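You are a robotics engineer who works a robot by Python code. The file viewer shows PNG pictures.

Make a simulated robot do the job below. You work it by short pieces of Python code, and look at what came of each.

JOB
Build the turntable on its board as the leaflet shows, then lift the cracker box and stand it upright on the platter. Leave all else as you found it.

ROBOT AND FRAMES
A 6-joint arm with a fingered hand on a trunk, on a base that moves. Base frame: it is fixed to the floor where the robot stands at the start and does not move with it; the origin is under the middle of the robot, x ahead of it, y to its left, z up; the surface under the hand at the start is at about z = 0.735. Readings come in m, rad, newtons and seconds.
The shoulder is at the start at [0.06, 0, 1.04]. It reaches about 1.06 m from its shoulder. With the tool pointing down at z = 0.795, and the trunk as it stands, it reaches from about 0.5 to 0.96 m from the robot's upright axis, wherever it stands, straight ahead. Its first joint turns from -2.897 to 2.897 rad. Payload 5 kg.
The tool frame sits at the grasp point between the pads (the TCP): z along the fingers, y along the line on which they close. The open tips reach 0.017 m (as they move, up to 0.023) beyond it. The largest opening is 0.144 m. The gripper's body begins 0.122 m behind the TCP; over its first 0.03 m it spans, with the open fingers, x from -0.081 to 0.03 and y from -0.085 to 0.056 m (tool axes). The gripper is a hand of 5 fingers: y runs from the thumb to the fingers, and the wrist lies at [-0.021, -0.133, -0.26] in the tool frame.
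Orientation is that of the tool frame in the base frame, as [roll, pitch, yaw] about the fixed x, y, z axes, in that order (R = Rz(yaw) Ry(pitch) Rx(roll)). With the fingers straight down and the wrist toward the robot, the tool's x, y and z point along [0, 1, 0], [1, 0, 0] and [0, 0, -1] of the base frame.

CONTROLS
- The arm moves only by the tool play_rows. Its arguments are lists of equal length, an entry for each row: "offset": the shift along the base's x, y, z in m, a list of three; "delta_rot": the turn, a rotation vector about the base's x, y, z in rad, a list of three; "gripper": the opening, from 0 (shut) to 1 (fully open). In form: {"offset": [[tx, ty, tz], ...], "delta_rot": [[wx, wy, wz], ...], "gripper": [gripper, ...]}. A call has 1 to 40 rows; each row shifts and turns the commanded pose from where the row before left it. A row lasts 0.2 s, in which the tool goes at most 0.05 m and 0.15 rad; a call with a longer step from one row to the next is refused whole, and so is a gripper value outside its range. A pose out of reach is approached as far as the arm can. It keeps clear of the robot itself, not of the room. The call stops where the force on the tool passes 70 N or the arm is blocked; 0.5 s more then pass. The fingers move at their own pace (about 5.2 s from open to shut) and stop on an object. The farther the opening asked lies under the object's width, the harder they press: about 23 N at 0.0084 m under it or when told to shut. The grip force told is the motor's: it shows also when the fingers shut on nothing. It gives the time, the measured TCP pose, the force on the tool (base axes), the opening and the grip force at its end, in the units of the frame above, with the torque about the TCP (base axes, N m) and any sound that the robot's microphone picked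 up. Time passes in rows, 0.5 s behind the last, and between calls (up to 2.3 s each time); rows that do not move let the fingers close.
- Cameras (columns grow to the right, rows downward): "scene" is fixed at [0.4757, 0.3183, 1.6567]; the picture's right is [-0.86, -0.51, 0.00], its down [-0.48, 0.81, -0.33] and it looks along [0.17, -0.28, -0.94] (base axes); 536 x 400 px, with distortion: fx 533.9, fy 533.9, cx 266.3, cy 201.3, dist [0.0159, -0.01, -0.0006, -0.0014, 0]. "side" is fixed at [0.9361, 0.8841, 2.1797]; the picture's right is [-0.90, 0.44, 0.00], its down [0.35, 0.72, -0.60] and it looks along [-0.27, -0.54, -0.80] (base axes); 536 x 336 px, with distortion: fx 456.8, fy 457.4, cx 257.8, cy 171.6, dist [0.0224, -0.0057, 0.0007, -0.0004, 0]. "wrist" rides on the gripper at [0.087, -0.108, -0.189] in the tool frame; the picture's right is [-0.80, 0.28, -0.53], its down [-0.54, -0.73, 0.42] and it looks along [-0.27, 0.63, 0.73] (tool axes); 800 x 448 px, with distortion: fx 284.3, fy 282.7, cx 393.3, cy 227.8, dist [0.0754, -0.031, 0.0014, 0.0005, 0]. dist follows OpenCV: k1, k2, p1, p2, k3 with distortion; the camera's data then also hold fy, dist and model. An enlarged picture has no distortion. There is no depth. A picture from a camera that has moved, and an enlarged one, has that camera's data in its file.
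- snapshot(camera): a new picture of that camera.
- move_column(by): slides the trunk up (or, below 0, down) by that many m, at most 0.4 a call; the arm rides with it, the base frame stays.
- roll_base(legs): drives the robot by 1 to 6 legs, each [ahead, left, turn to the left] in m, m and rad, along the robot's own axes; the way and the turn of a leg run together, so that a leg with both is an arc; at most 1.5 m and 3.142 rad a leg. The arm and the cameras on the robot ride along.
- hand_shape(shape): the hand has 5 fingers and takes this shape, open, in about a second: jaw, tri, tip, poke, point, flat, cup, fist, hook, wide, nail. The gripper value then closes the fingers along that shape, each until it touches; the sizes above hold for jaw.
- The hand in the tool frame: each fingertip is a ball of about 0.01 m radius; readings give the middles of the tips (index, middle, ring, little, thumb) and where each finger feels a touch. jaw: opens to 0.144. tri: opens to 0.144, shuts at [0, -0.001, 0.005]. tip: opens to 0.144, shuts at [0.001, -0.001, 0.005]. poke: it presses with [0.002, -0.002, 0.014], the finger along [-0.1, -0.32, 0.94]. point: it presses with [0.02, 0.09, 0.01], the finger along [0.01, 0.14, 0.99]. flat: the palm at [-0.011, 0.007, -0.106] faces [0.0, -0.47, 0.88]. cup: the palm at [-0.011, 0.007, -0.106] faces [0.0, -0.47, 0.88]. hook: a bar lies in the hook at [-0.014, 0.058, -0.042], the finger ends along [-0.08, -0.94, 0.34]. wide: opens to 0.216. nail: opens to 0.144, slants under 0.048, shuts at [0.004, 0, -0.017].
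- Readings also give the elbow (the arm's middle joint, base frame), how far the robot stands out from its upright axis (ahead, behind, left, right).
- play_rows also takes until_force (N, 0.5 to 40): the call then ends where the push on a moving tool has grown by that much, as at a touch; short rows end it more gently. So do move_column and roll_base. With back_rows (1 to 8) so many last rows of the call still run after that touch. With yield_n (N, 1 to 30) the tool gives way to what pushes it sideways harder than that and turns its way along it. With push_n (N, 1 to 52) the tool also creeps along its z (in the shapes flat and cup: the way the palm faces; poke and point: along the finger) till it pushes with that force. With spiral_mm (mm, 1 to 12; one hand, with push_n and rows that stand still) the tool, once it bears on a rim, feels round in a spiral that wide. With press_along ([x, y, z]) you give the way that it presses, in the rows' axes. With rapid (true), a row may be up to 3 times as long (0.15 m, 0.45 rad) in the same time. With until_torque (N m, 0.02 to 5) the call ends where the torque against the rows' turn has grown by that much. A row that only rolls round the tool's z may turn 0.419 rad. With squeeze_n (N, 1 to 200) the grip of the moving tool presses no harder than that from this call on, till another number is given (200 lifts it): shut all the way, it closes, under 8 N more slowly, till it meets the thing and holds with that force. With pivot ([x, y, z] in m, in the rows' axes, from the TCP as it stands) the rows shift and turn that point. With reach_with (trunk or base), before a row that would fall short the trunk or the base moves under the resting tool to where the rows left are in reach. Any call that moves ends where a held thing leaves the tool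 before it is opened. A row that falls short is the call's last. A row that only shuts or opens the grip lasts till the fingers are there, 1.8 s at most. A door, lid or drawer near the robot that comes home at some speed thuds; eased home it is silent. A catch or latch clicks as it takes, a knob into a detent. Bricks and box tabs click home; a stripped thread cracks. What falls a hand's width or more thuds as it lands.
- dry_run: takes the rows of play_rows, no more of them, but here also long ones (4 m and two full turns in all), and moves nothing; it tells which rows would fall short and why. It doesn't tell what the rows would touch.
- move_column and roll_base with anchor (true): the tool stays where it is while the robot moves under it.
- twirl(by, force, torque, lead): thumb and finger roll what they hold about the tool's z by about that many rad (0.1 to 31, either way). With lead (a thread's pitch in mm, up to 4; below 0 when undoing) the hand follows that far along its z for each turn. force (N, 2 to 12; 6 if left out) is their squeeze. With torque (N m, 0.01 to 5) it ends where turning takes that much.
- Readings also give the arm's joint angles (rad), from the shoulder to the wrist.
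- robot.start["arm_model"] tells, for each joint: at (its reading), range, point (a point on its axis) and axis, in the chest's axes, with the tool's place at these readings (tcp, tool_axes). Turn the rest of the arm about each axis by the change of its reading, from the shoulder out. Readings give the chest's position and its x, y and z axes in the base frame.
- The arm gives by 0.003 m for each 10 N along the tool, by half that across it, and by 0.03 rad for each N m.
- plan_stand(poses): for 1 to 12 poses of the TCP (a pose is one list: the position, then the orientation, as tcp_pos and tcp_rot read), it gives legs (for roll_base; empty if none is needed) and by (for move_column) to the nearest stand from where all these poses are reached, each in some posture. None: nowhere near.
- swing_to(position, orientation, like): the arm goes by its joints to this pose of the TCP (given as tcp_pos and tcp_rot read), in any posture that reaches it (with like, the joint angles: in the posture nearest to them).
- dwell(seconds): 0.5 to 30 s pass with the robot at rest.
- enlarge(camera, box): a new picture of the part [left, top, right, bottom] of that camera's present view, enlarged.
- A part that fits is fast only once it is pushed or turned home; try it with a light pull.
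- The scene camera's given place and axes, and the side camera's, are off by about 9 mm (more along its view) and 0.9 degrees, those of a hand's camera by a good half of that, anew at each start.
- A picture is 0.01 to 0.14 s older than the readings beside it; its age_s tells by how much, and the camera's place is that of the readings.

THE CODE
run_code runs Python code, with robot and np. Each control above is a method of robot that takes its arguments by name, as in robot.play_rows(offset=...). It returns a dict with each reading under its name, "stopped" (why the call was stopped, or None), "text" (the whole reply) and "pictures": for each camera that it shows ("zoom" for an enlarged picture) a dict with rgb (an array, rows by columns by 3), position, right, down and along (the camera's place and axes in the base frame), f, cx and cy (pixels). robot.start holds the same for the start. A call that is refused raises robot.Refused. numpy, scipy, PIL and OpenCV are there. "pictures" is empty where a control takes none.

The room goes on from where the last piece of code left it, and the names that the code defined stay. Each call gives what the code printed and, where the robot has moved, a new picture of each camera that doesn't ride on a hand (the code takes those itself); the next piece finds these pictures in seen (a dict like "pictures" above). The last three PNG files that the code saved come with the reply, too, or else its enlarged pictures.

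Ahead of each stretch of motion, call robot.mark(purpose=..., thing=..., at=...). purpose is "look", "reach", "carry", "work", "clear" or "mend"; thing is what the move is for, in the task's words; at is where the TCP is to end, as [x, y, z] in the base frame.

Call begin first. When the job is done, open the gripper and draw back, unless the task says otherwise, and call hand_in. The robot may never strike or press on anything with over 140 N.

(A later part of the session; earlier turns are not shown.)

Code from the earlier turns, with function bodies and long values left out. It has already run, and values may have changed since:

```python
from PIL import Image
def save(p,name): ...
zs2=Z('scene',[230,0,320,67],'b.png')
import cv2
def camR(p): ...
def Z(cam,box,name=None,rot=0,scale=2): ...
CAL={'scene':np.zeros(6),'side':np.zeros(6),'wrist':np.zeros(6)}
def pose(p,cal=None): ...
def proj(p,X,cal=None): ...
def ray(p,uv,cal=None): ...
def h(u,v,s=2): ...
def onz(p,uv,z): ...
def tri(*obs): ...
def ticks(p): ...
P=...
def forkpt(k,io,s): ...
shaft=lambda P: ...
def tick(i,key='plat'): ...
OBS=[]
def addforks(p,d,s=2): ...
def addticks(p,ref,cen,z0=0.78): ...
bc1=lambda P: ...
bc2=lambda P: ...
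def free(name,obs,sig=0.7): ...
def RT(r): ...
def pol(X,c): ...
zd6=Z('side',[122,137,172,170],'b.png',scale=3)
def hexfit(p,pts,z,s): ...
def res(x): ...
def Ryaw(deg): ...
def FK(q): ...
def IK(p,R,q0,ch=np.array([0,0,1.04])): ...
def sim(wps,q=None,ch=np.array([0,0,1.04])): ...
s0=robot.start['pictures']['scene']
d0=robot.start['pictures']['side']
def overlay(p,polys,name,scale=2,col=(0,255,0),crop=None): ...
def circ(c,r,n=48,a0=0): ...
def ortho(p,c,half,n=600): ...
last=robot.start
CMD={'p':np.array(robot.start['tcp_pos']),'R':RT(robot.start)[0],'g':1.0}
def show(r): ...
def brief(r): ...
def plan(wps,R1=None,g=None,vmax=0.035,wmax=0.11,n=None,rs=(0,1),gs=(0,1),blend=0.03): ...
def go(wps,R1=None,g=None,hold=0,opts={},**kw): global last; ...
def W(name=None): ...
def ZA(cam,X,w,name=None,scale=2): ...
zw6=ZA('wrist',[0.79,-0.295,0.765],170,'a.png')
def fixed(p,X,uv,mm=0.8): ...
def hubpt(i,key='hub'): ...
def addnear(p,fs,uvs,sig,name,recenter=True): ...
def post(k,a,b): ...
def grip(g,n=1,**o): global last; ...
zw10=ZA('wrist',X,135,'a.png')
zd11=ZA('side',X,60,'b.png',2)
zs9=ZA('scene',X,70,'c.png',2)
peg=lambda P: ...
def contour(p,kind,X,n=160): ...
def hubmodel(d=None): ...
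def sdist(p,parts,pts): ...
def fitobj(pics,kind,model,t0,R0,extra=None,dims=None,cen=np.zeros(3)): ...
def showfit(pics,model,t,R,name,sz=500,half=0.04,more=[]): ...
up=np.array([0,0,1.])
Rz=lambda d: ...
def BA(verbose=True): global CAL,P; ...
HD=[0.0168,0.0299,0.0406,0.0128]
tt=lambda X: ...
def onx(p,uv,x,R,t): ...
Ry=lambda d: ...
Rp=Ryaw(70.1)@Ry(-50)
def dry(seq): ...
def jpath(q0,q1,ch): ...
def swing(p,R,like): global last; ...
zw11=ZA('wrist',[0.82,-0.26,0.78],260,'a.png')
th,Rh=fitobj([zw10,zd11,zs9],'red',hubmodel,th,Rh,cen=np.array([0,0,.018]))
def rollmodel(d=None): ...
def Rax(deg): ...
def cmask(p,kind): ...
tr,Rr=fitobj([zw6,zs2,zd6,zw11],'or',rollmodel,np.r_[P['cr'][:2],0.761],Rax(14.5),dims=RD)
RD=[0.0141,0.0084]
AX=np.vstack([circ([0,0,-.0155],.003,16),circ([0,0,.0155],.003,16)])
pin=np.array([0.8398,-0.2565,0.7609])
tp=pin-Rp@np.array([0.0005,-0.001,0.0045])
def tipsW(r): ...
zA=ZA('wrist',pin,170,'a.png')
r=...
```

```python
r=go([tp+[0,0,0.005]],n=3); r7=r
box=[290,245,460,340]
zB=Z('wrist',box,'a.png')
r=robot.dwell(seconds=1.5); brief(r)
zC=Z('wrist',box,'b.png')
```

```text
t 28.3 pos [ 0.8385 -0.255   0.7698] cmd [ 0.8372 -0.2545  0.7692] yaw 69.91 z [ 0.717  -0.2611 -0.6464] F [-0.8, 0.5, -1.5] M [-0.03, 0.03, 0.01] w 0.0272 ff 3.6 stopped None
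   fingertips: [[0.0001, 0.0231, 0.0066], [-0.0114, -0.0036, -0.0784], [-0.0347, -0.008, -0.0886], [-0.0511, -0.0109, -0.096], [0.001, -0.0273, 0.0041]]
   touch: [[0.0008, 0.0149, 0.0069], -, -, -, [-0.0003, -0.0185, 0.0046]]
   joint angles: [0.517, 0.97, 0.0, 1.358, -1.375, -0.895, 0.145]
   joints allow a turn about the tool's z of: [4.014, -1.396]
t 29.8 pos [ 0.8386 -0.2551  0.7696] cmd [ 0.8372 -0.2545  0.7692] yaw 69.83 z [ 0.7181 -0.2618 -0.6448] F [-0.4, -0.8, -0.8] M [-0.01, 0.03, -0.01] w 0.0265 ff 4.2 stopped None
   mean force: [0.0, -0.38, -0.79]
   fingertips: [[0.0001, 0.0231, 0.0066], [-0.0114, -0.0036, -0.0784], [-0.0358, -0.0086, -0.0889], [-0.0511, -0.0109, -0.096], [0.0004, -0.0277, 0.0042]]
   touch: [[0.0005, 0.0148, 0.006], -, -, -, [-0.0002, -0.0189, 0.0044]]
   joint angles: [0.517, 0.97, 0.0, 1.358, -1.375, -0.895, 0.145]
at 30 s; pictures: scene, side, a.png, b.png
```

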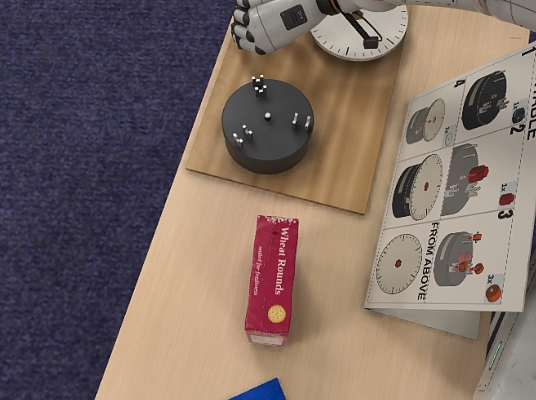

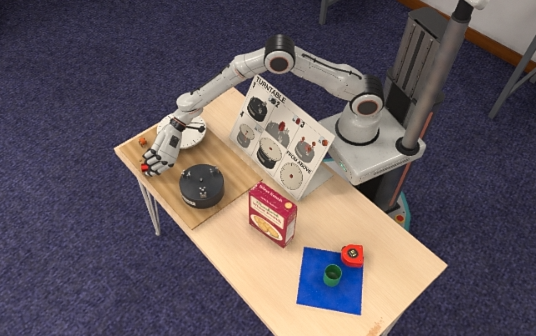

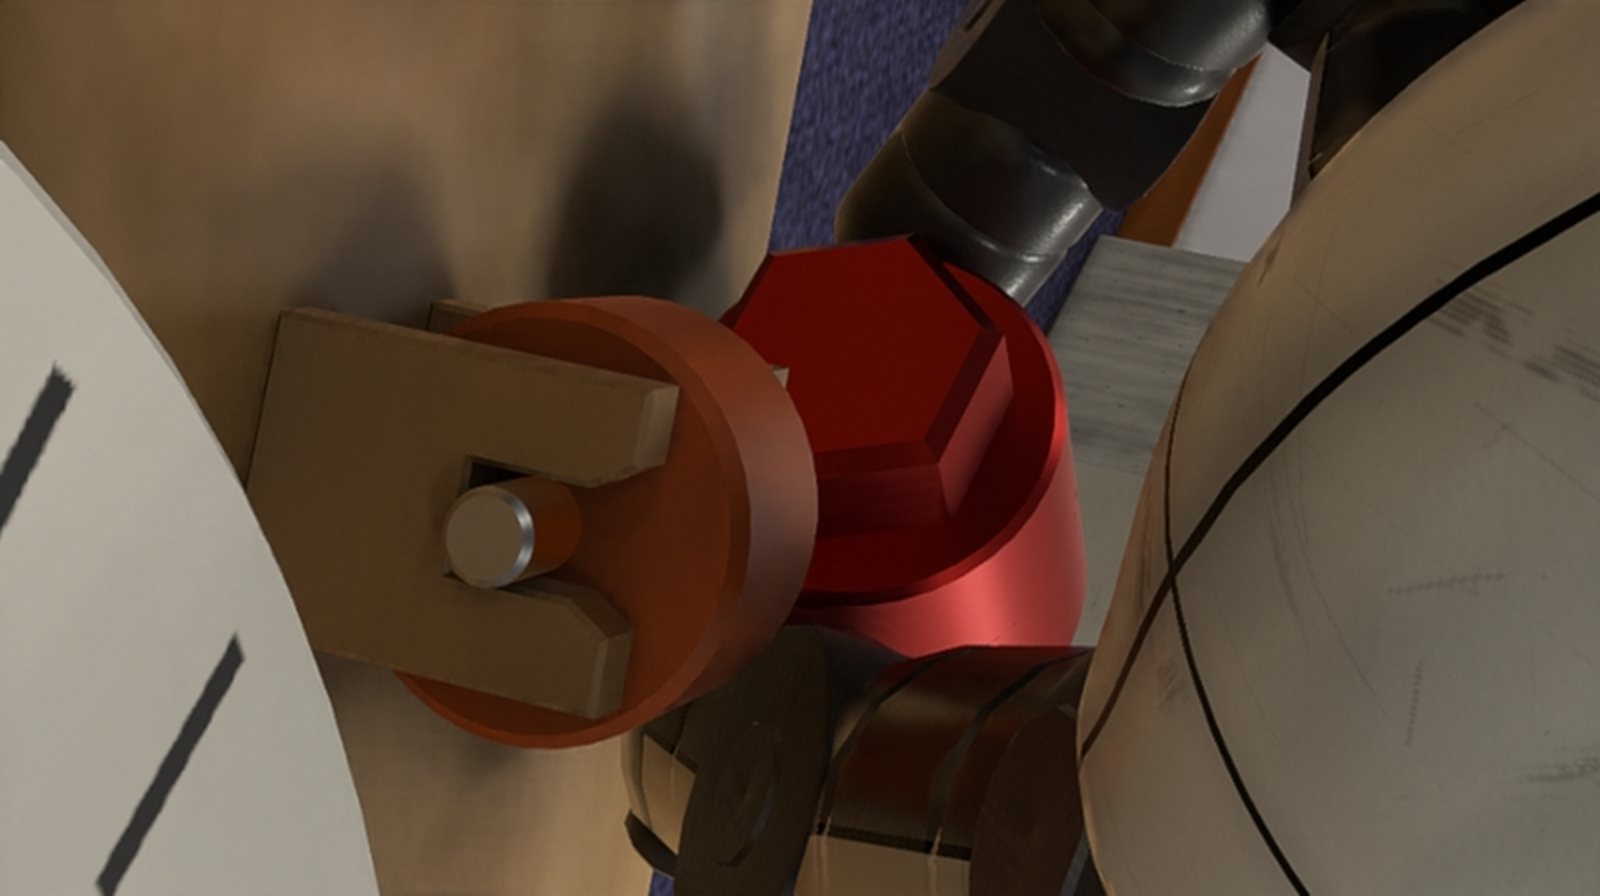

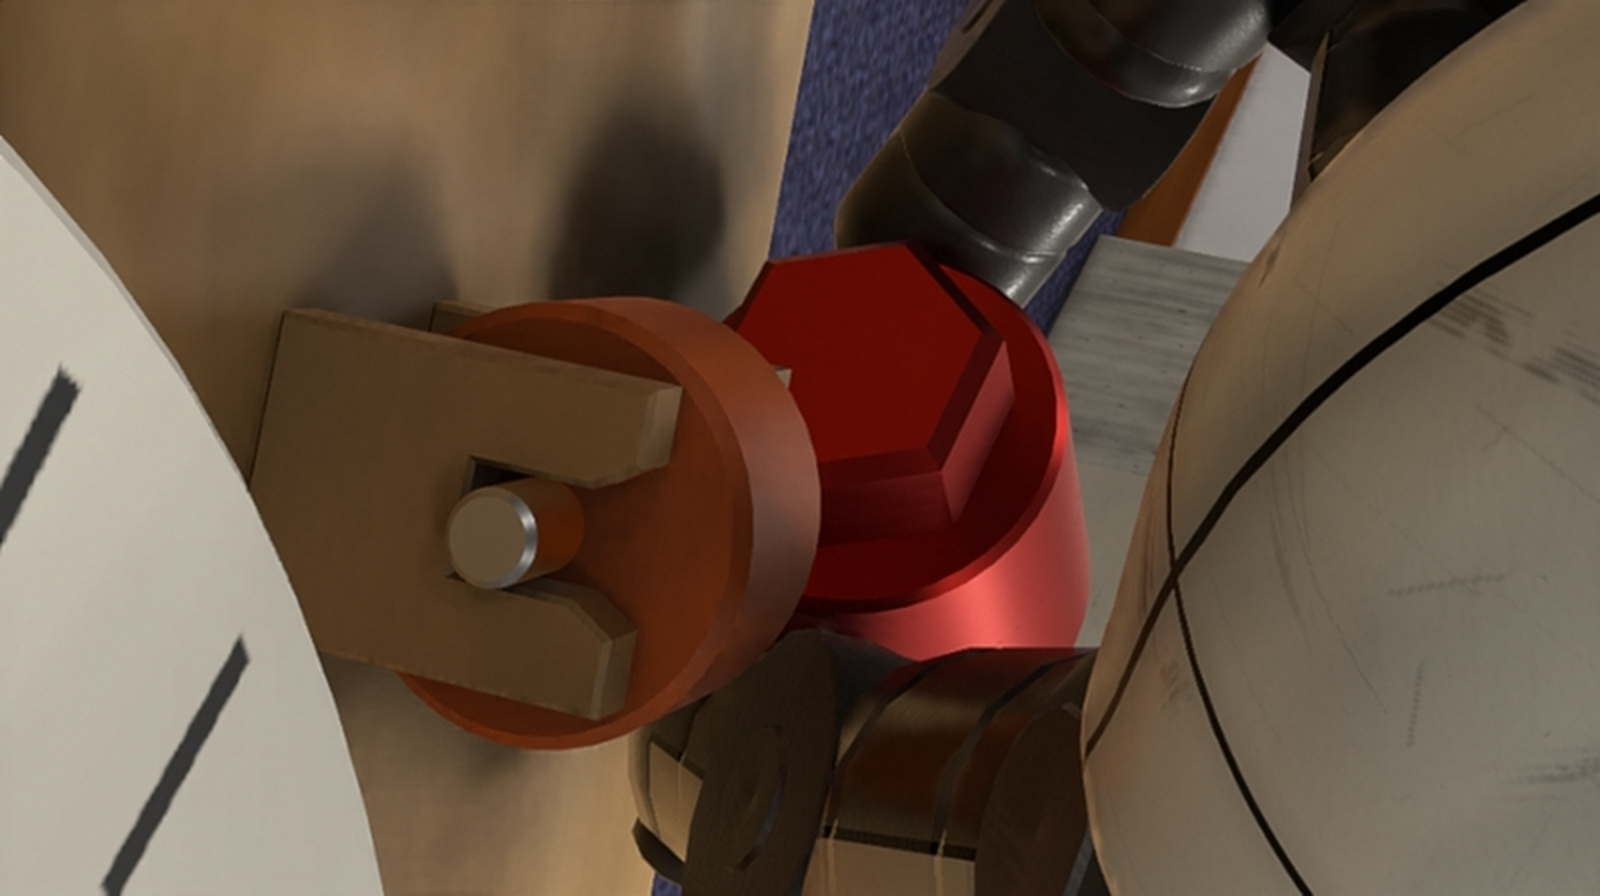

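```python
zD=Z('wrist',box)
def canon(p,f=3000,c=(-0.03,0.22),n=(700,700)):
    k=f/p['f']; M=np.array([[k,0,n[0]/2-f*c[0]-k*p['cx']],[0,k,n[1]/2-f*c[1]-k*p['cy']]]); return cv2.warpAffine(p['rgb'],M,n,flags=cv2.INTER_CUBIC)
Cs=[canon(z) for z in (zA,zB,zC,zD)]
def track(a,b,pt,w=22,s=20):
    x,y=pt; T=a[y-w:y+w,x-w:x+w]; S=b[y-w-s:y+w+s,x-w-s:x+w+s]; m=cv2.matchTemplate(S,T,cv2.TM_CCOEFF_NORMED); m=cv2.resize(m,None,fx=5,fy=5,interpolation=cv2.INTER_CUBIC); j,i=np.unravel_index(m.argmax(),m.shape); return round((i+.5)/5-.5-s,1),round((j+.5)/5-.5-s,1)
def cpt(p,uv,f=3000,c=(-0.03,0.22),n=700): uv=h(*uv); return int((uv[0]-p['cx'])/p['f']*f-f*c[0]+n/2),int((uv[1]-p['cy'])/p['f']*f-f*c[1]+n/2)
for nm,uv in dict(c0=(774,255),c1=(908,238),c2=(995,332),c3=(932,452),rim=(1085,585),idx=(1095,200),thumb=(930,850),palm=(1330,40)).items():
    print(nm,[track(Cs[1],c,cpt(zB,uv)) for c in Cs] if max(cpt(zB,uv))<650 and min(cpt(zB,uv))>45 else None)
G=[cv2.Canny(cv2.GaussianBlur(c,(0,0),2),10,25) for c in Cs]
Image.fromarray(np.dstack([G[0],G[1],G[3]])).resize((1200,1200)).save('a.png')
```

```text
c0 [(np.float64(20.4), np.float64(6.6)), (np.float64(-0.2), np.float64(0.4)), (np.float64(-0.2), np.float64(7.6)), (np.float64(-0.2), np.float64(7.6))]
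c1 [(np.float64(-3.2), np.float64(5.4)), (np.float64(0.0), np.float64(0.0)), (np.float64(-1.4), np.float64(6.6)), (np.float64(-1.4), np.float64(6.6))]
c2 [(np.float64(-2.4), np.float64(6.8)), (np.float64(0.0), np.float64(0.0)), (np.float64(0.6), np.float64(6.2)), (np.float64(0.6), np.float64(6.2))]
c3 [(np.float64(-2.4), np.float64(9.4)), (np.float64(0.2), np.float64(-0.4)), (np.float64(2.6), np.float64(8.6)), (np.float64(2.6), np.float64(8.6))]
rim [(np.float64(3.6), np.float64(-0.2)), (np.float64(0.0), np.float64(0.0)), (np.float64(4.2), np.float64(-3.8)), (np.float64(4.2), np.float64(-2.4))]
idx [(np.float64(-0.4), np.float64(-0.2)), (np.float64(0.0), np.float64(0.0)), (np.float64(-0.4), np.float64(0.6)), (np.float64(-0.4), np.float64(0.6))]
thumb None
palm None
at 30 s; pictures: a.png
```

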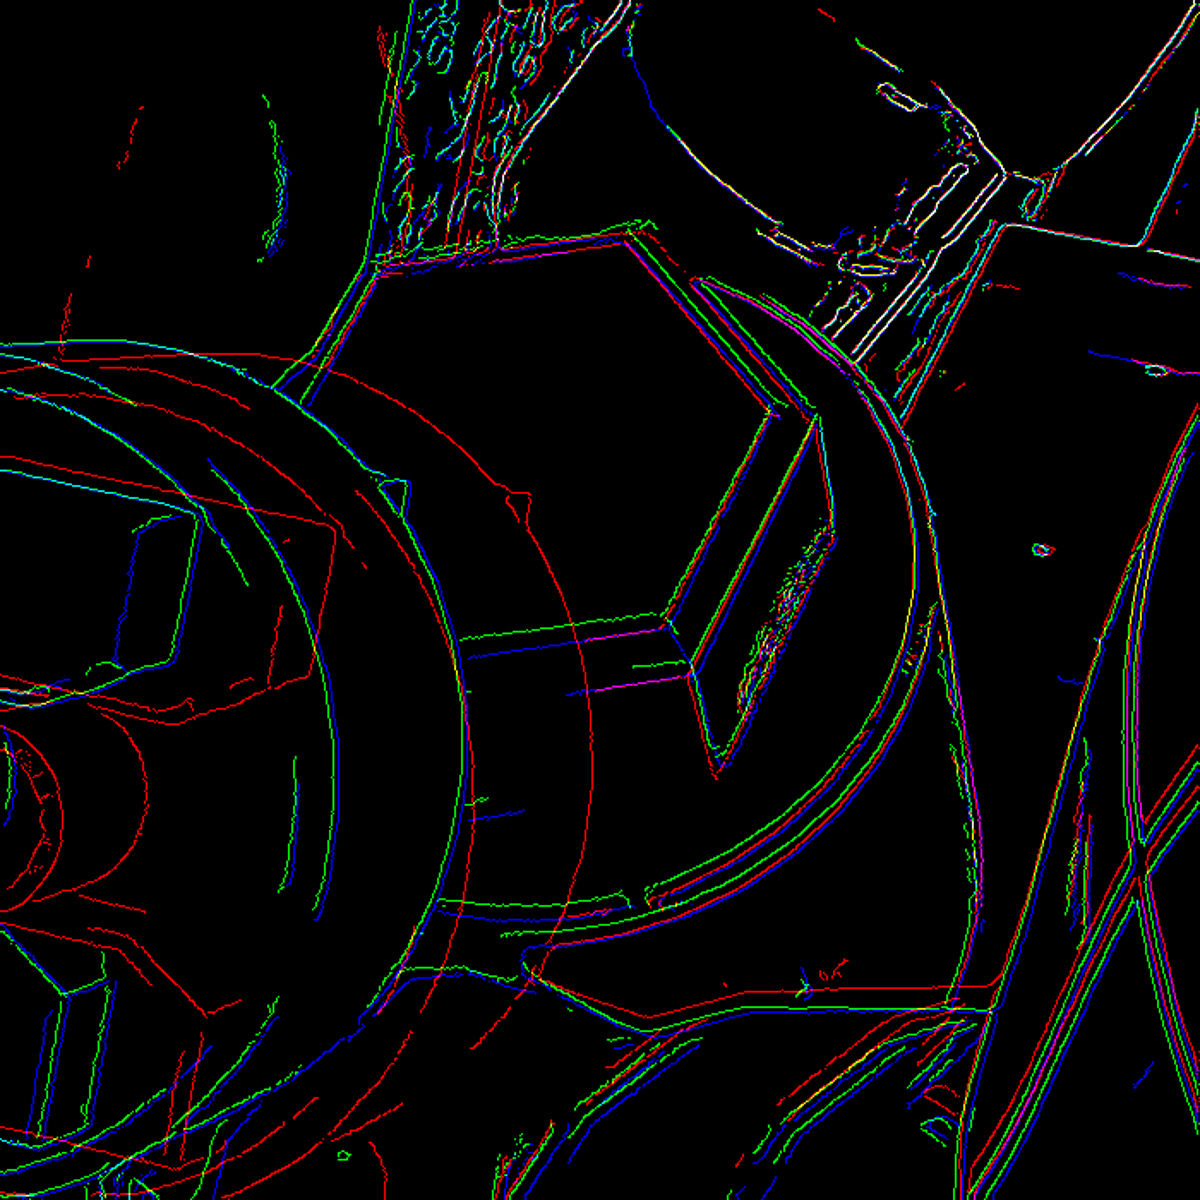

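```python
Rq=Ryaw(-5)@Ry(40); pt=np.array([0.0003,-0.002,0.0053])
tq=np.r_[P['base'][:2],0.852]-Rq@pt
robot.mark(purpose='carry',thing='red hub of the turntable',at=(tq-[0,0,0.019]).tolist())
r=go([tp+[-0.003,0.004,0.06],[0.765,-0.17,0.885],tq+[0,0,0.03],tq],Rq,rs=(0.1,0.85),vmax=0.03,wmax=0.145,blend=0.03); r8=r
X=np.r_[P['base'][:2],0.845]
zw13=ZA('wrist',X,300,'a.png'); zd15=ZA('side',X,70,'b.png',2); zs12=ZA('scene',X,100,'c.png',2)
```

```text
t 35.9 pos [ 0.6856 -0.0761  0.8561] cmd [ 0.6876 -0.0765  0.8559] yaw -5.15 z [ 0.0549  0.6396 -0.7668] F [-0.8, -0.5, -1.1] M [-0.01, -0.02, -0.01] w 0.0255 ff 4.3 stopped None
   fingertips: [[0.0001, 0.0231, 0.0066], [-0.0114, -0.0036, -0.0784], [-0.0358, -0.0086, -0.0889], [-0.0511, -0.0109, -0.096], [-0.0006, -0.0279, 0.0056]]
   touch: [[-0.0012, 0.015, 0.0063], -, -, -, [-0.0006, -0.0185, 0.004]]
   joint angles: [0.476, 0.581, 0.0, 1.801, -1.546, -0.939, 2.211]
   joints allow a turn about the tool's z of: [0.524, -1.92]
at 36 s; pictures: scene, side, a.png, b.png, c.png
```

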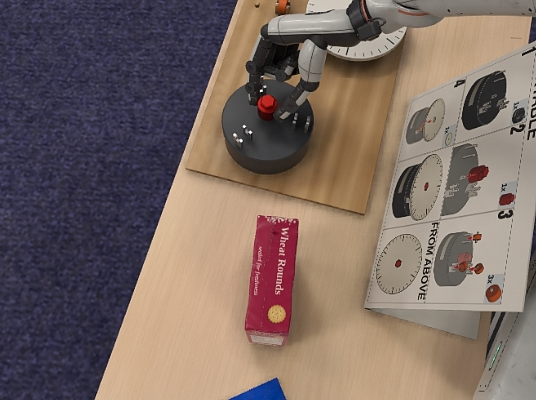

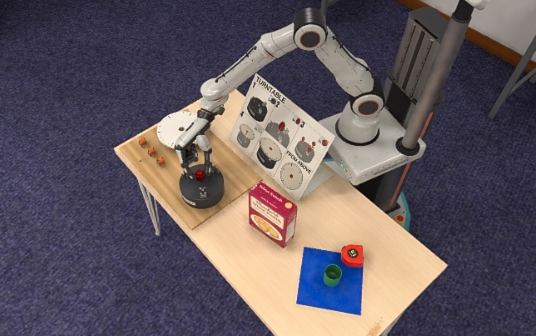

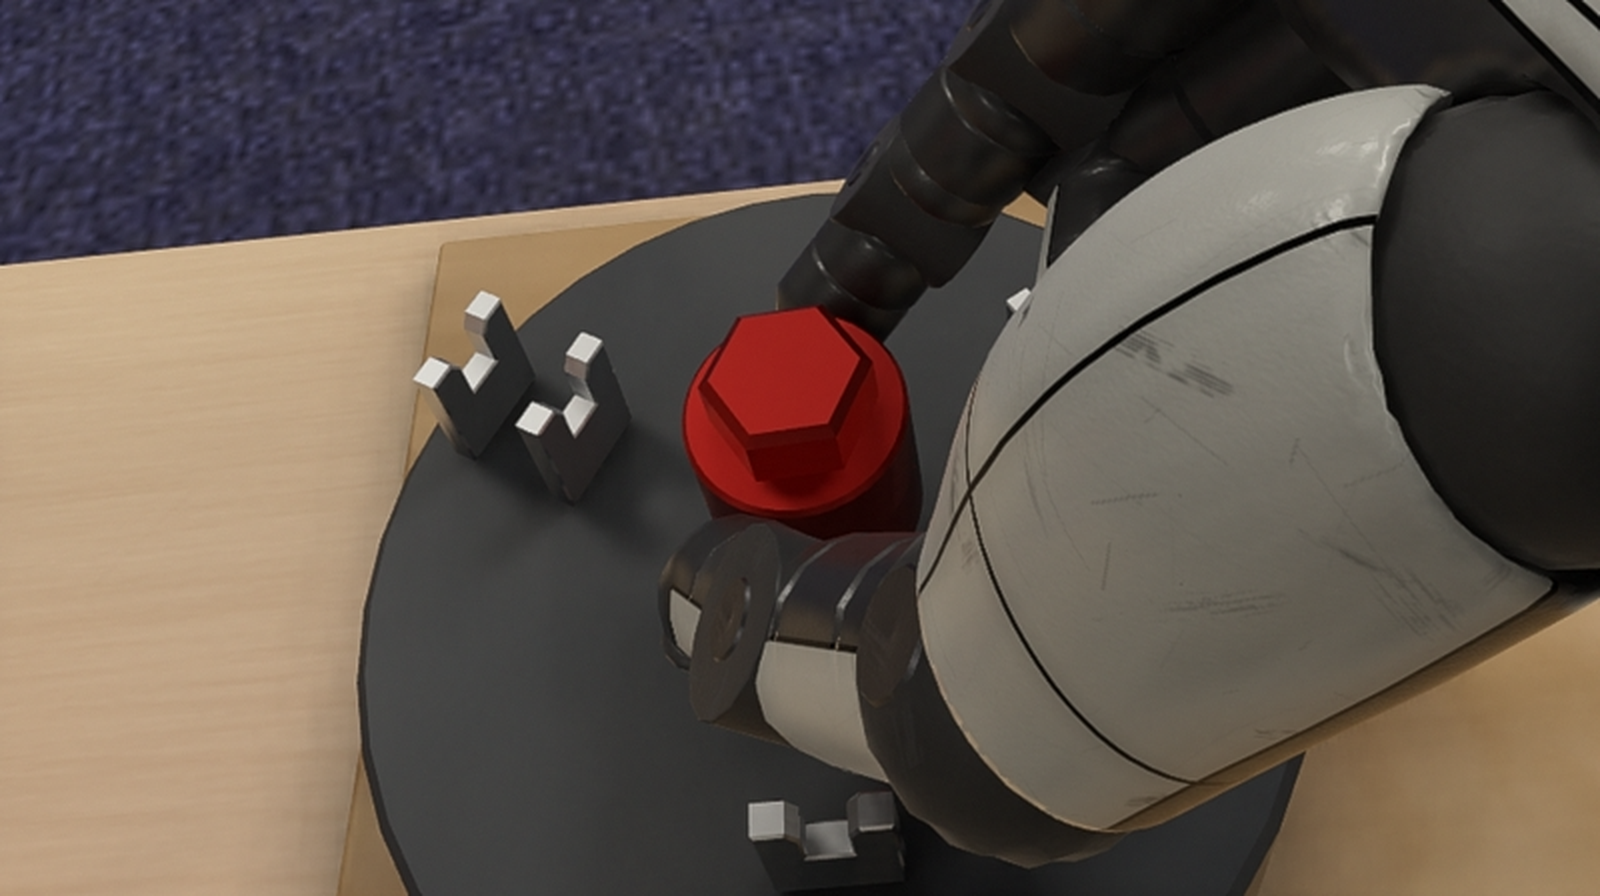

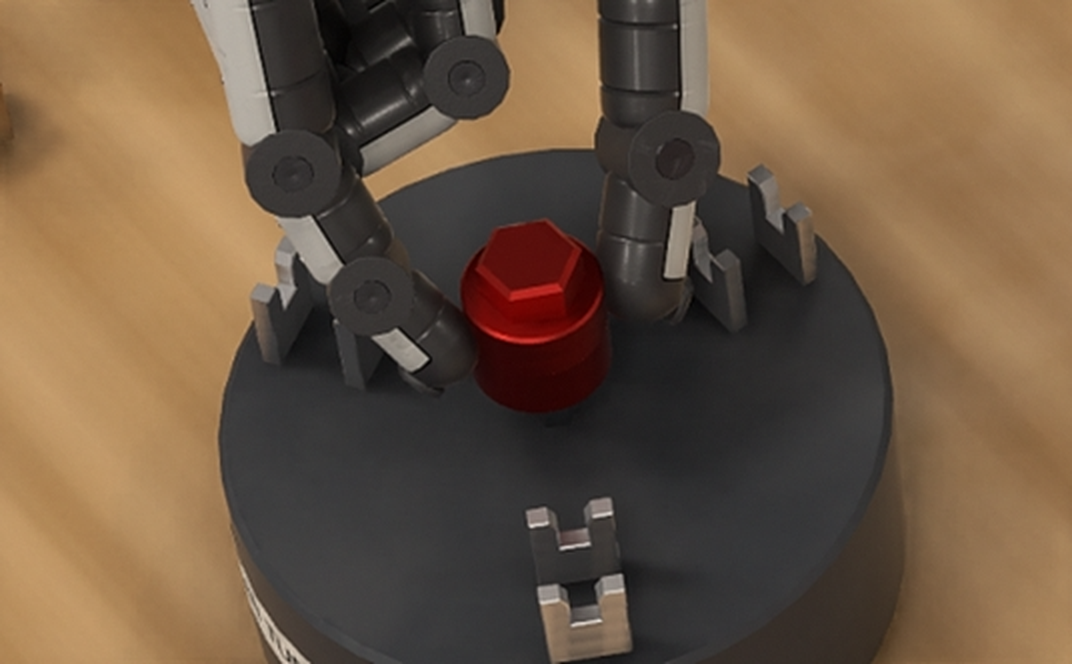

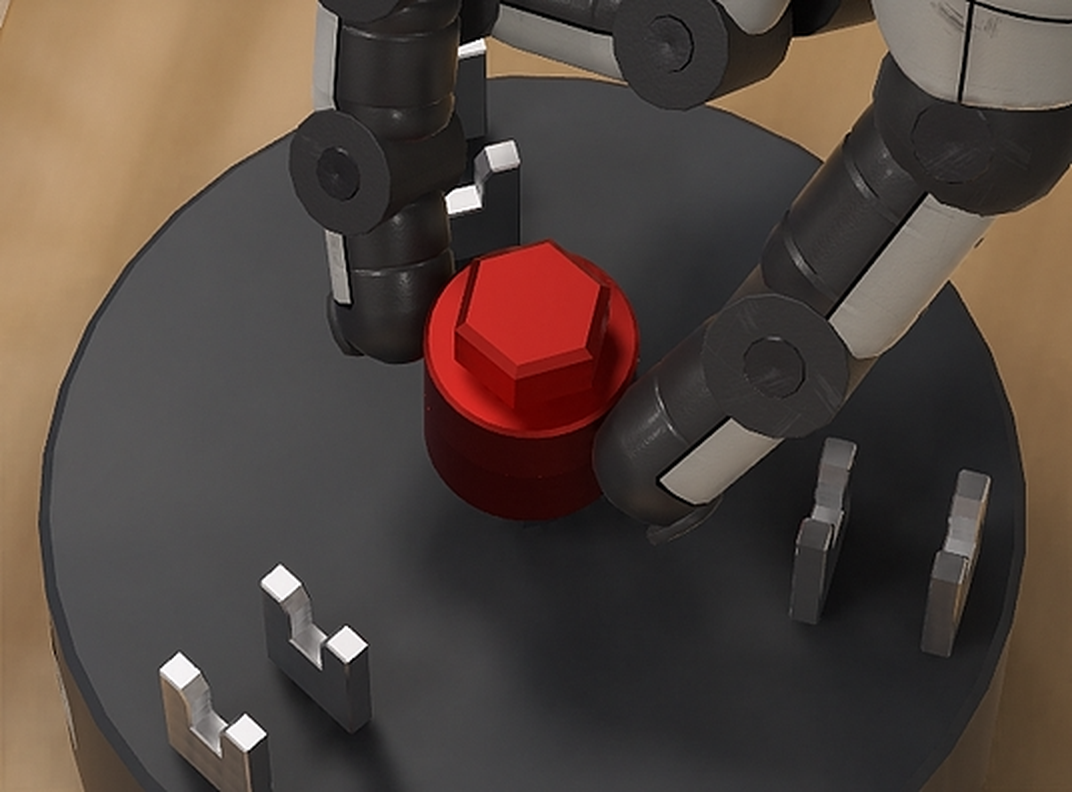

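```python
CAL['w%d'%zw13['st']]=np.zeros(6)
addforks(zw13,{'C':[(536,417),(584,347),(433,372),(483,305)],'B':[None,(766,820)]})
OBS.append((zw13,bc2,h(441,244),1.5,'bc2'))
BA(False); print(P['base'],P['shz'],P['cr'],CAL['w%d'%zw13['st']])
cor=[(zw13,[(739,317),(817,308),(860,360),(829,424),(748,435),(707,378)]),(zs12,[(478,261),(547,241),(602,288),(587,347),(517,364),(464,321)]),(zd15,[(505,226),(547,220),(577,251),(557,283),(510,291),(484,259)])]
def cornerres(cor):
    def f(t,R):
        X=t+circ([0,0,HD[2]],0.0112,6)@R.T; o=[]
        for p,uvs in cor:
            pr=proj(p,X); tt_,RR=pose(p); k=((X[0]-tt_)@RR)[2]/p['f']*1000
            for uv in uvs: d=pr-h(*uv); o+=list(2*k*d[np.argmin(np.linalg.norm(d,axis=1))])
        return np.array(o)
    return f
def hubrep(t,R): print('bottom',t,'off mm',(t-shaft(P))*1000,'axis',R[:,2],'hex',(np.degrees(np.arctan2(R[1,0],R[0,0]))+45)%60-45)
t_,R_=fitobj([zw13,zd15,zs12],'red',hubmodel,np.r_[P['base'][:2],0.832],Rz(-15.5),extra=cornerres(cor),cen=np.array([0,0,.018])); hubrep(t_,R_)
showfit([zw13,zd15,zs12],hubmodel,t_,R_,'a.png')
print('thumb IP',tri((zs12,h(773,367)),(zd15,h(674,158)),(zw13,h(733,618))),'idx DIP',tri((zs12,h(338,172)),(zd15,h(371,296))))
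print([forkpt(k,io,s)(P) for k in 'AB' for io in (0,1) for s in (1,-1)])
```

```text
rms 0.5753912719228529
[ 0.6858 -0.073   0.8366 -0.7947  0.0488  0.071   0.0076] [0.8245] [ 0.7829 -0.27    0.77    0.254   0.0649  0.0113  0.0076] [-0.0001 -0.0006  0.0005  0.0015 -0.0001 -0.0002]
inliers 0.63 rms 0.251 dims []
bottom [ 0.6872 -0.0735  0.8325] off mm [ 1.4397 -0.5603  7.9667] axis [-0.0327  0.0025  0.9995] hex -14.059587480886435
thumb IP (array([ 0.6461, -0.0779,  0.8821]), [np.float64(0.39), np.float64(0.33), np.float64(0.11)]) idx DIP (array([ 0.7238, -0.078 ,  0.8739]), [np.float64(0.13), np.float64(0.13)])
[array([ 0.7254, -0.1025,  0.8366]), array([ 0.7146, -0.1131,  0.8366]), array([ 0.7409, -0.1183,  0.8366]), array([ 0.7301, -0.1289,  0.8366]), array([ 0.6404, -0.0925,  0.8366]), array([ 0.6366, -0.0778,  0.8366]), array([ 0.6189, -0.098 ,  0.8366]), array([ 0.6152, -0.0833,  0.8366])]
at 36 s; pictures: a.png
```

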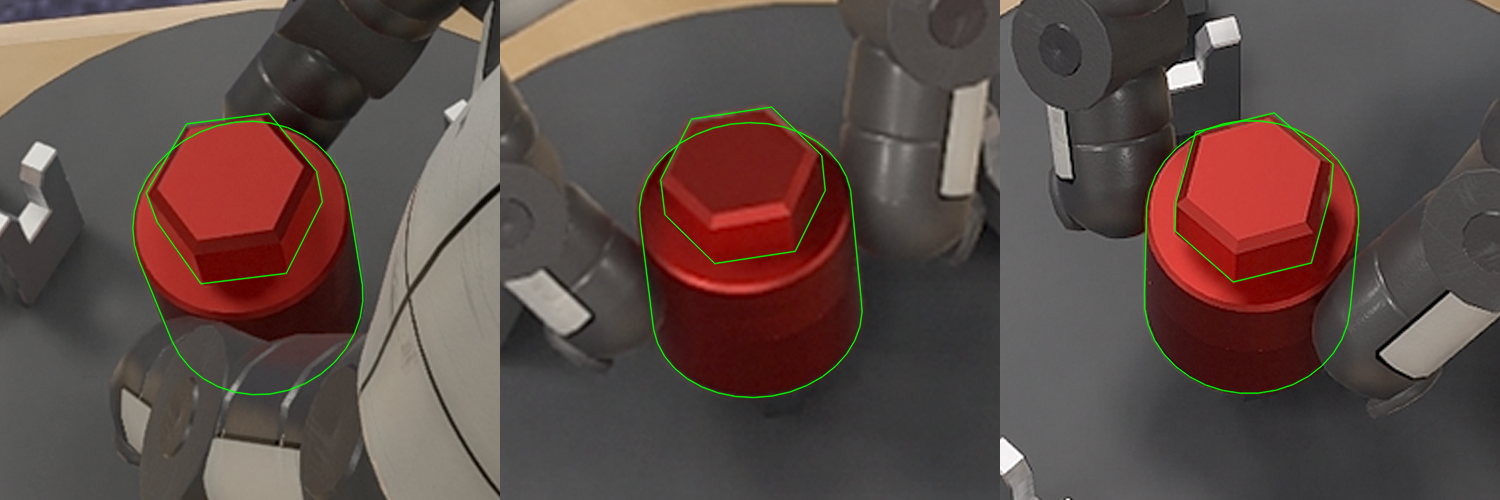

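```python
def tricorners(cor,t,R):
    X=t+circ([0,0,HD[2]],0.0112,6)@R.T; out=[]
    for x in X:
        ob=[]
        for p,uvs in cor:
            U=np.array([h(*a) for a in uvs]); ob.append((p,U[np.argmin(np.linalg.norm(U-proj(p,x),axis=1))]))
        Y,e=tri(*ob); out.append(Y); print(Y,e,(Y-x)*1000)
    out=np.array(out); c=out.mean(0); d=(out-c)[:,0]+1j*(out-c)[:,1]; print(c,np.abs(d).mean(),np.degrees(np.angle((d**6).sum()))/6,np.linalg.svd(out-c)[2][2])
tricorners(cor,t_,R_)
print([z['age_s'] for z in (zw13,zd15,zs12)])
```

```text
[ 0.6964 -0.0759  0.8738] [np.float64(0.38), np.float64(0.89), np.float64(0.66)] [-0.3435  0.2054  0.3196]
[ 0.6936 -0.0652  0.8733] [np.float64(0.36), np.float64(0.05), np.float64(0.39)] [-0.0239  0.1389 -0.0577]
[ 0.6829 -0.063   0.8729] [np.float64(0.06), np.float64(0.09), np.float64(0.14)] [ 0.1393 -0.343  -0.0665]
[ 0.6752 -0.0708  0.8721] [np.float64(0.18), np.float64(0.4), np.float64(0.46)] [ 0.144  -0.1344 -0.5765]
[ 0.6782 -0.0815  0.8725] [np.float64(0.29), np.float64(0.27), np.float64(0.19)] [ 0.1479 -0.0812 -0.3124]
[ 0.6886 -0.0838  0.8736] [np.float64(0.42), np.float64(0.81), np.float64(0.76)] [-0.3717  0.411   0.4225]
[ 0.6858 -0.0734  0.873 ] 0.010967601104318483 -13.834795293031869 [ 0.0695 -0.0189 -0.9974]
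[0.048, 0.079, 0.068]
at 36 s; pictures: none, as the robot has not moved
```

```python
def align(t,R,tg,Rg,**kw):
    dR=Rg@R.T
    return go([np.array(tg)+dR@(CMD['p']-t)],dR@CMD['R'],**kw)
robot.mark(purpose='carry',thing='red hub of the turntable',at=(tq-[0,0,0.021]).tolist())
r=align(t_,R_,shaft(P)+[0,0,0.002],Rz(-15.5),n=3)
def look(X,w=(300,70,100)):
    return ZA('wrist',X,w[0]),ZA('side',X,w[1]),ZA('scene',X,w[2])
pics=look(X)
t_,R_=fitobj(pics[1:],'red',hubmodel,shaft(P)+[0,0,0.002],Rz(-15.5),extra=lambda t,R:np.r_[(t[2]-0.8265)*5000,R[1,2]*100],cen=np.array([0,0,.018])); hubrep(t_,R_)
showfit(pics,hubmodel,shaft(P)+[0,0,0.002],Rz(-15.5),'a.png',half=0.03)
```

```text
t 37.0 pos [ 0.6859 -0.0761  0.8508] cmd [ 0.6869 -0.076   0.8499] yaw -6.06 z [ 0.0426  0.6429 -0.7648] F [-0.2, 0.1, 0.0] M [-0.03, 0.02, 0.03] w 0.0255 ff 4.2 stopped None
   fingertips: [[0.0001, 0.0231, 0.0066], [-0.0114, -0.0036, -0.0784], [-0.0358, -0.0086, -0.0889], [-0.0511, -0.0109, -0.096], [-0.0006, -0.0279, 0.0056]]
   touch: [[-0.0011, 0.0158, 0.0055], -, -, -, [0.0005, -0.0187, 0.0038]]
   joint angles: [0.473, 0.586, 0.0, 1.801, -1.567, -0.916, 2.246]
   joints allow a turn about the tool's z of: [0.349, -1.92]
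inliers 0.62 rms 0.283 dims []
bottom [ 0.6854 -0.0724  0.8264] off mm [-0.3675  0.5176  1.8584] axis [ 0.0165 -0.0045  0.9999] hex -12.965477487478424
at 37 s; pictures: scene, side, a.png
```

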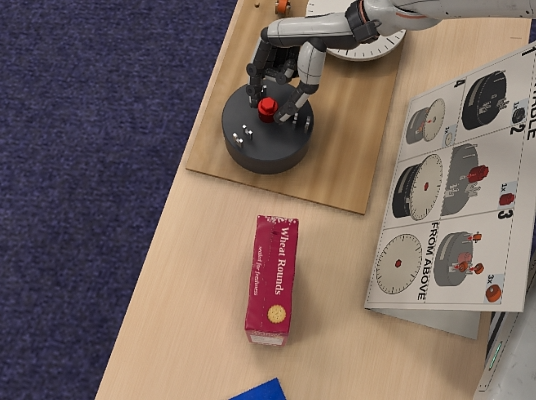

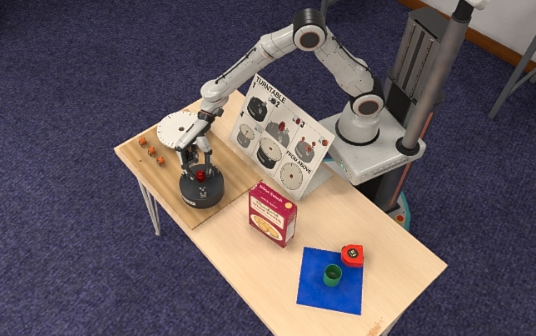

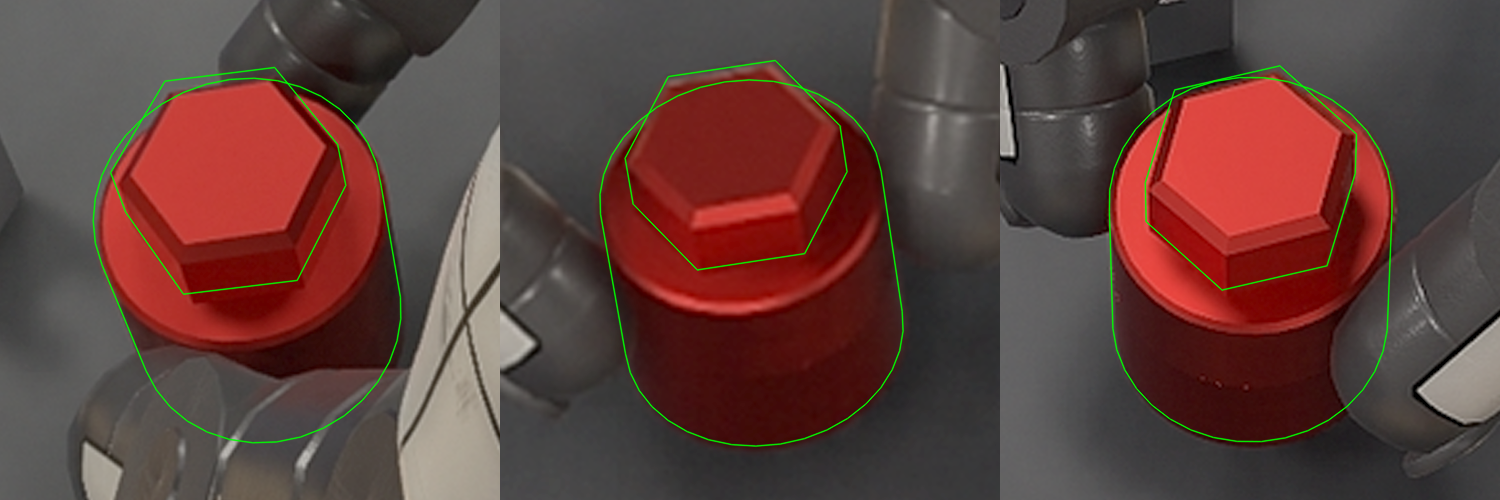

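```python
tg=CMD['p']+[0.0002,-0.0003,-0.015]
robot.mark(purpose='work',thing='red hub onto the shaft',at=tg.tolist())
r=go([tg],n=8,opts=dict(until_force=2.5))
pics=look(X)
zb=0.8265+r['tcp_pos'][2]-0.8504
t_,R_=fitobj(pics[1:],'red',hubmodel,np.r_[P['base'][:2],zb],Rz(-15.5),extra=lambda t,R:np.r_[(t[2]-zb)*2000,R[1,2]*50],cen=np.array([0,0,.018])); hubrep(t_,R_)
showfit(pics,hubmodel,np.r_[P['base'][:2],zb],Rz(-15.5),'a.png',half=0.045)
```

```text
t 38.8 pos [ 0.6862 -0.0767  0.8354] cmd [ 0.6871 -0.0763  0.8349] yaw -6.06 z [ 0.0426  0.6429 -0.7648] F [1.1, 0.9, 0.3] M [0.02, -0.04, -0.02] w 0.0267 ff 4.2 stopped None
   fingertips: [[-0.0002, 0.0239, 0.0062], [-0.0114, -0.0036, -0.0784], [-0.0358, -0.0086, -0.0889], [-0.0511, -0.0109, -0.096], [0.0015, -0.0267, 0.004]]
   touch: [[-0.0002, 0.0163, 0.0064], -, -, -, [0.0012, -0.0189, 0.0044]]
   joint angles: [0.473, 0.613, 0.0, 1.803, -1.543, -0.911, 2.206]
   joints allow a turn about the tool's z of: [0.524, -1.92]
inliers 0.69 rms 0.263 dims []
bottom [ 0.6854 -0.0729  0.8119] off mm [ -0.3959   0.0375 -12.6154] axis [ 0.0399 -0.0335  0.9986] hex -16.752358590388273
at 39 s; pictures: scene, side, a.png
```

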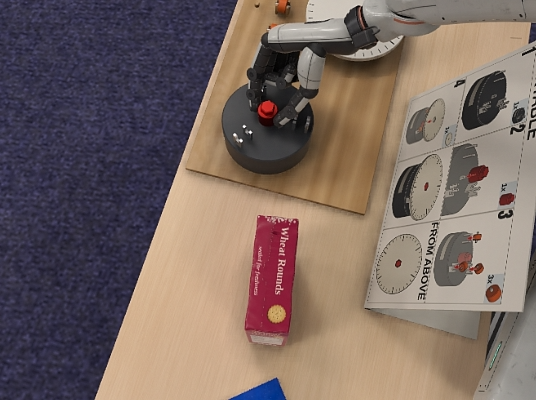

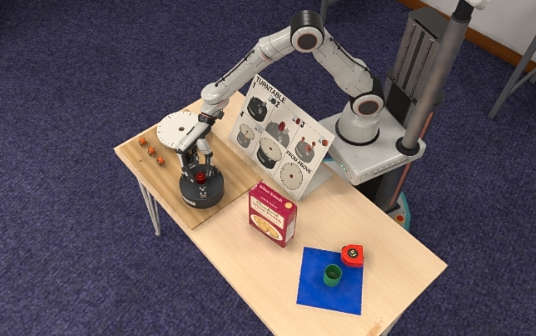

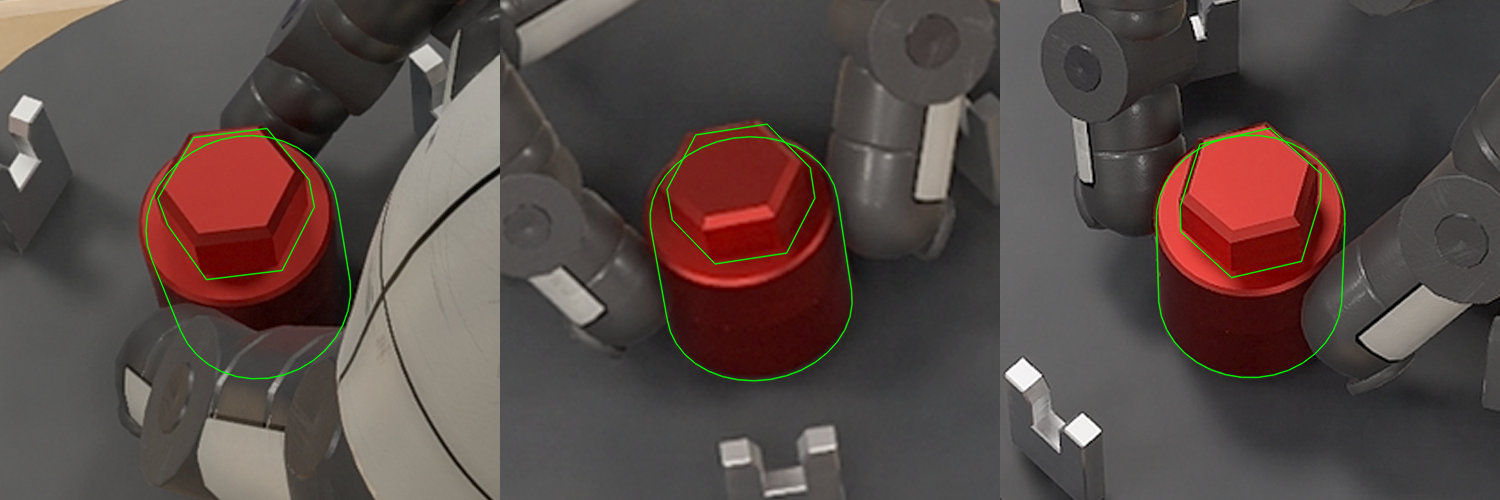

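```python
Rn=CMD['R']@Ry(-3); tg=CMD['p']+(CMD['R']-Rn)@pt+[-0.0006,0.0005,-0.0035]
r=go([tg],Rn,n=5,opts=dict(until_force=4))
pics=look(X)
t_,R_=fitobj(pics[1:],'red',hubmodel,np.r_[P['base'][:2],0.811],Rz(-15.5),extra=lambda t,R:np.r_[(t[:2]-P['base'][:2])*8000,R[1,2]*50],cen=np.array([0,0,.018])); hubrep(t_,R_)
showfit(pics,hubmodel,np.r_[P['base'][:2],0.8106],Rz(-15.5),'a.png',half=0.045)
```

```text
t 40.2 pos [ 0.6867 -0.0755  0.8333] cmd [ 0.6867 -0.0755  0.8333] yaw -6.33 z [ 0.04    0.6128 -0.7892] F [-0.1, -0.4, -0.2] M [0.02, 0.0, 0.0] w 0.0266 ff 4.3 stopped stopped in row 5: the force on the tool changed by as much as was asked; the commanded pose now lies on the row's line, as far along as the tool got
   fingertips: [[0.0001, 0.0238, 0.0055], [-0.0114, -0.0036, -0.0784], [-0.0358, -0.0086, -0.0889], [-0.0511, -0.0109, -0.096], [0.001, -0.0274, 0.0035]]
   touch: [[-0.0008, 0.0164, 0.0052], -, -, -, [0.0015, -0.0179, 0.0042]]
   joint angles: [0.459, 0.599, 0.0, 1.812, -1.571, -0.866, 2.194]
   joints allow a turn about the tool's z of: [0.524, -2.094]
   stopped in row 5: the force on the tool changed by as much as was asked; the commanded pose now lies on the row's line, as far along as the tool got
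inliers 0.67 rms 0.278 dims []
bottom [ 0.6857 -0.0729  0.8112] off mm [ -0.0307   0.0403 -13.3006] axis [-0.0015 -0.0032  1.    ] hex -15.693887835719455
at 40 s; pictures: scene, side, a.png
```

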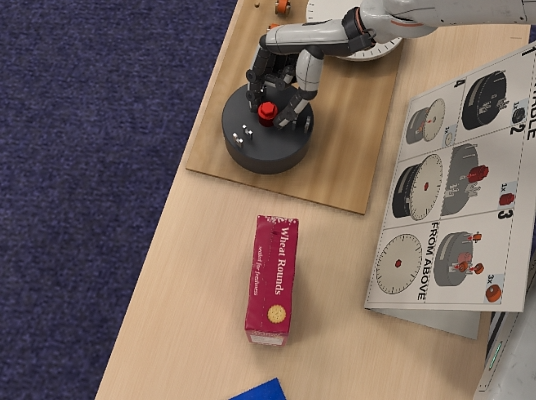

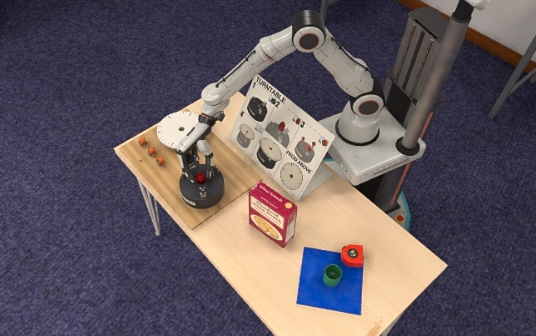

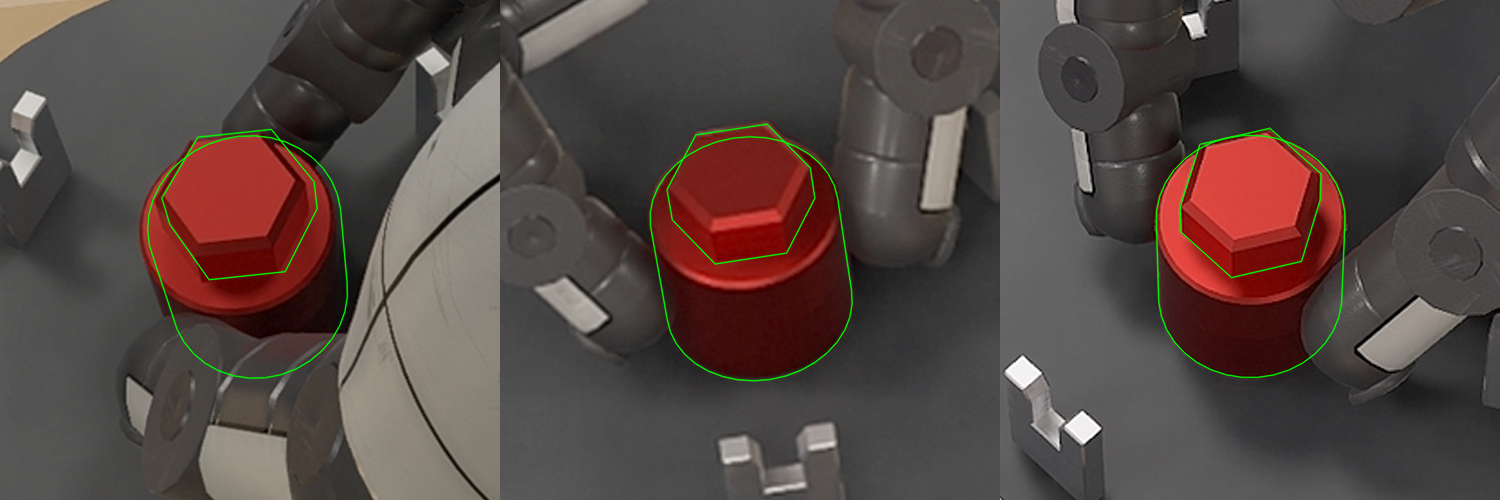

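```python
tg=CMD['p']+[0.003,-0.012,0.065]
robot.mark(purpose='clear',thing='red hub of the turntable',at=tg.tolist())
r=grip(0.28,1)
r=go([CMD['p']+[0,0,0.03],tg],vmax=0.02)
pics=look(X,(200,60,80))
t_,R_=fitobj(pics[1:],'red',hubmodel,np.r_[P['base'][:2],0.811],Rz(-15.5),extra=lambda t,R:np.r_[(t[:2]-P['base'][:2])*8000,R[1,2]*50],cen=np.array([0,0,.018])); hubrep(t_,R_)
showfit(pics,hubmodel,np.r_[P['base'][:2],0.8106],Rz(-15.5),'a.png',half=0.035)
def rollpos(k):
    x,y,z,th,sp,ha,ht=P['cr']; return np.array([x+np.sin(th)*(3-k)*sp,y-np.cos(th)*(3-k)*sp,z-0.008])
RN=Ryaw(-75.5); ptr=np.array([0.0003,-0.0012,0.0054])
ch=np.array(last['chest position']); hov=rollpos(1)-RN@ptr+[0,0,0.055]
q1,e=IK(hov,RN,np.array([0.37,1.27,0,0.61,-0.95,1.11,0.95]),ch); print(hov,q1,e,FK(q1)[2][3]+ch); jpath(np.array(last['joint angles']),q1,ch)
q2,e=IK(hov-[0,0,0.055],RN,q1,ch); print(q2,FK(q2)[2]+ch)
print(tri((s0,(523,311)),(d0,(335,137))),onz(d0,(257,73),0.988))
```

```text
t 41.7 pos [ 0.6859 -0.075   0.8334] cmd [ 0.6867 -0.0755  0.8333] yaw -6.26 z [ 0.0424  0.6085 -0.7925] F [-0.1, -0.2, 0.1] M [-0.01, 0.05, 0.01] w 0.041 ff 0.0 stopped None
   mean force: [0.1, -0.21, 0.03]
   fingertips: [[-0.0006, 0.0314, 0.0064], [-0.0119, -0.0045, -0.0721], [-0.0345, -0.0118, -0.0805], [-0.0521, -0.0109, -0.088], [-0.001, -0.0305, 0.0039]]
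   joint angles: [0.457, 0.595, 0.0, 1.815, -1.569, -0.859, 2.185]
   joints allow a turn about the tool's z of: [0.524, -2.094]
t 43.3 pos [ 0.6897 -0.0879  0.8987] cmd [ 0.6897 -0.0875  0.8983] yaw -6.42 z [ 0.0377  0.6052 -0.7952] F [-0.2, -1.2, 0.2] M [-0.03, 0.01, 0.0] w 0.0399 ff 0.1 stopped None
   fingertips: [[-0.0006, 0.0314, 0.0064], [-0.0122, -0.0048, -0.0671], [-0.035, -0.0106, -0.0793], [-0.0518, -0.0114, -0.0869], [-0.001, -0.0305, 0.0039]]
   joint angles: [0.473, 0.499, 0.0, 1.768, -1.714, -0.916, 2.405]
   joints allow a turn about the tool's z of: [0.349, -1.92]
inliers 0.85 rms 0.261 dims []
bottom [ 0.6857 -0.073   0.8113] off mm [ -0.0853  -0.0201 -13.1926] axis [-0.0108 -0.0044  0.9999] hex -13.59897657639197
[ 0.8155 -0.3968  0.8224] [ 0.3711  1.1878 -0.      0.6086 -0.9393  1.201   0.8559] 1.3953361103859062e-08 [ 0.3806 -0.1249  1.1362]
0.0 [ 0.6905 -0.0894  0.9001] cam [ 0.5744 -0.1253  1.1207] tipz 0.893 0.899
0.1 [ 0.7644 -0.1448  0.9073] cam [ 0.6198 -0.1375  1.1133] tipz 0.912 0.894
0.2 [ 0.8225 -0.2048  0.9165] cam [ 0.6651 -0.152   1.106 ] tipz 0.931 0.894
0.3 [ 0.8633 -0.2653  0.9247] cam [ 0.7088 -0.1692  1.0989] tipz 0.946 0.895
0.4 [ 0.887  -0.322   0.9289] cam [ 0.7489 -0.1883  1.0917] tipz 0.955 0.894
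0.5 [ 0.8952 -0.3708  0.9268] cam [ 0.7842 -0.2082  1.0839] tipz 0.954 0.89
0.6 [ 0.8908 -0.4079  0.9172] cam [ 0.8136 -0.2274  1.0749] tipz 0.944 0.882
0.7 [ 0.877  -0.4304  0.9   ] cam [ 0.8368 -0.2437  1.0641] tipz 0.923 0.868
0.8 [ 0.8577 -0.4364  0.8766] cam [ 0.8542 -0.2553  1.0517] tipz 0.893 0.851
0.9 [ 0.8362 -0.425   0.8496] cam [ 0.8665 -0.2606  1.038 ] tipz 0.856 0.833
1.0 [ 0.8155 -0.3968  0.8224] cam [ 0.8748 -0.2586  1.0244] tipz 0.817 0.817
[ 0.3711  1.2534 -0.      0.6227 -0.9445  1.1224  0.9369] [[ 0.0614 -0.0007  0.8685]
 [ 0.0613 -0.0007  1.0402]
 [ 0.1553 -0.0373  1.0733]
 [ 0.3858 -0.1269  1.1135]
 [ 0.5134 -0.1766  1.1114]
 [ 0.7614 -0.2731  1.0277]
 [ 0.772  -0.3139  0.9717]]
(array([0.235 , 0.0834, 0.9894]), [np.float64(0.37), np.float64(0.37)]) [ 0.3308 -0.3287  0.988 ]
at 43 s; pictures: scene, side, a.png
```

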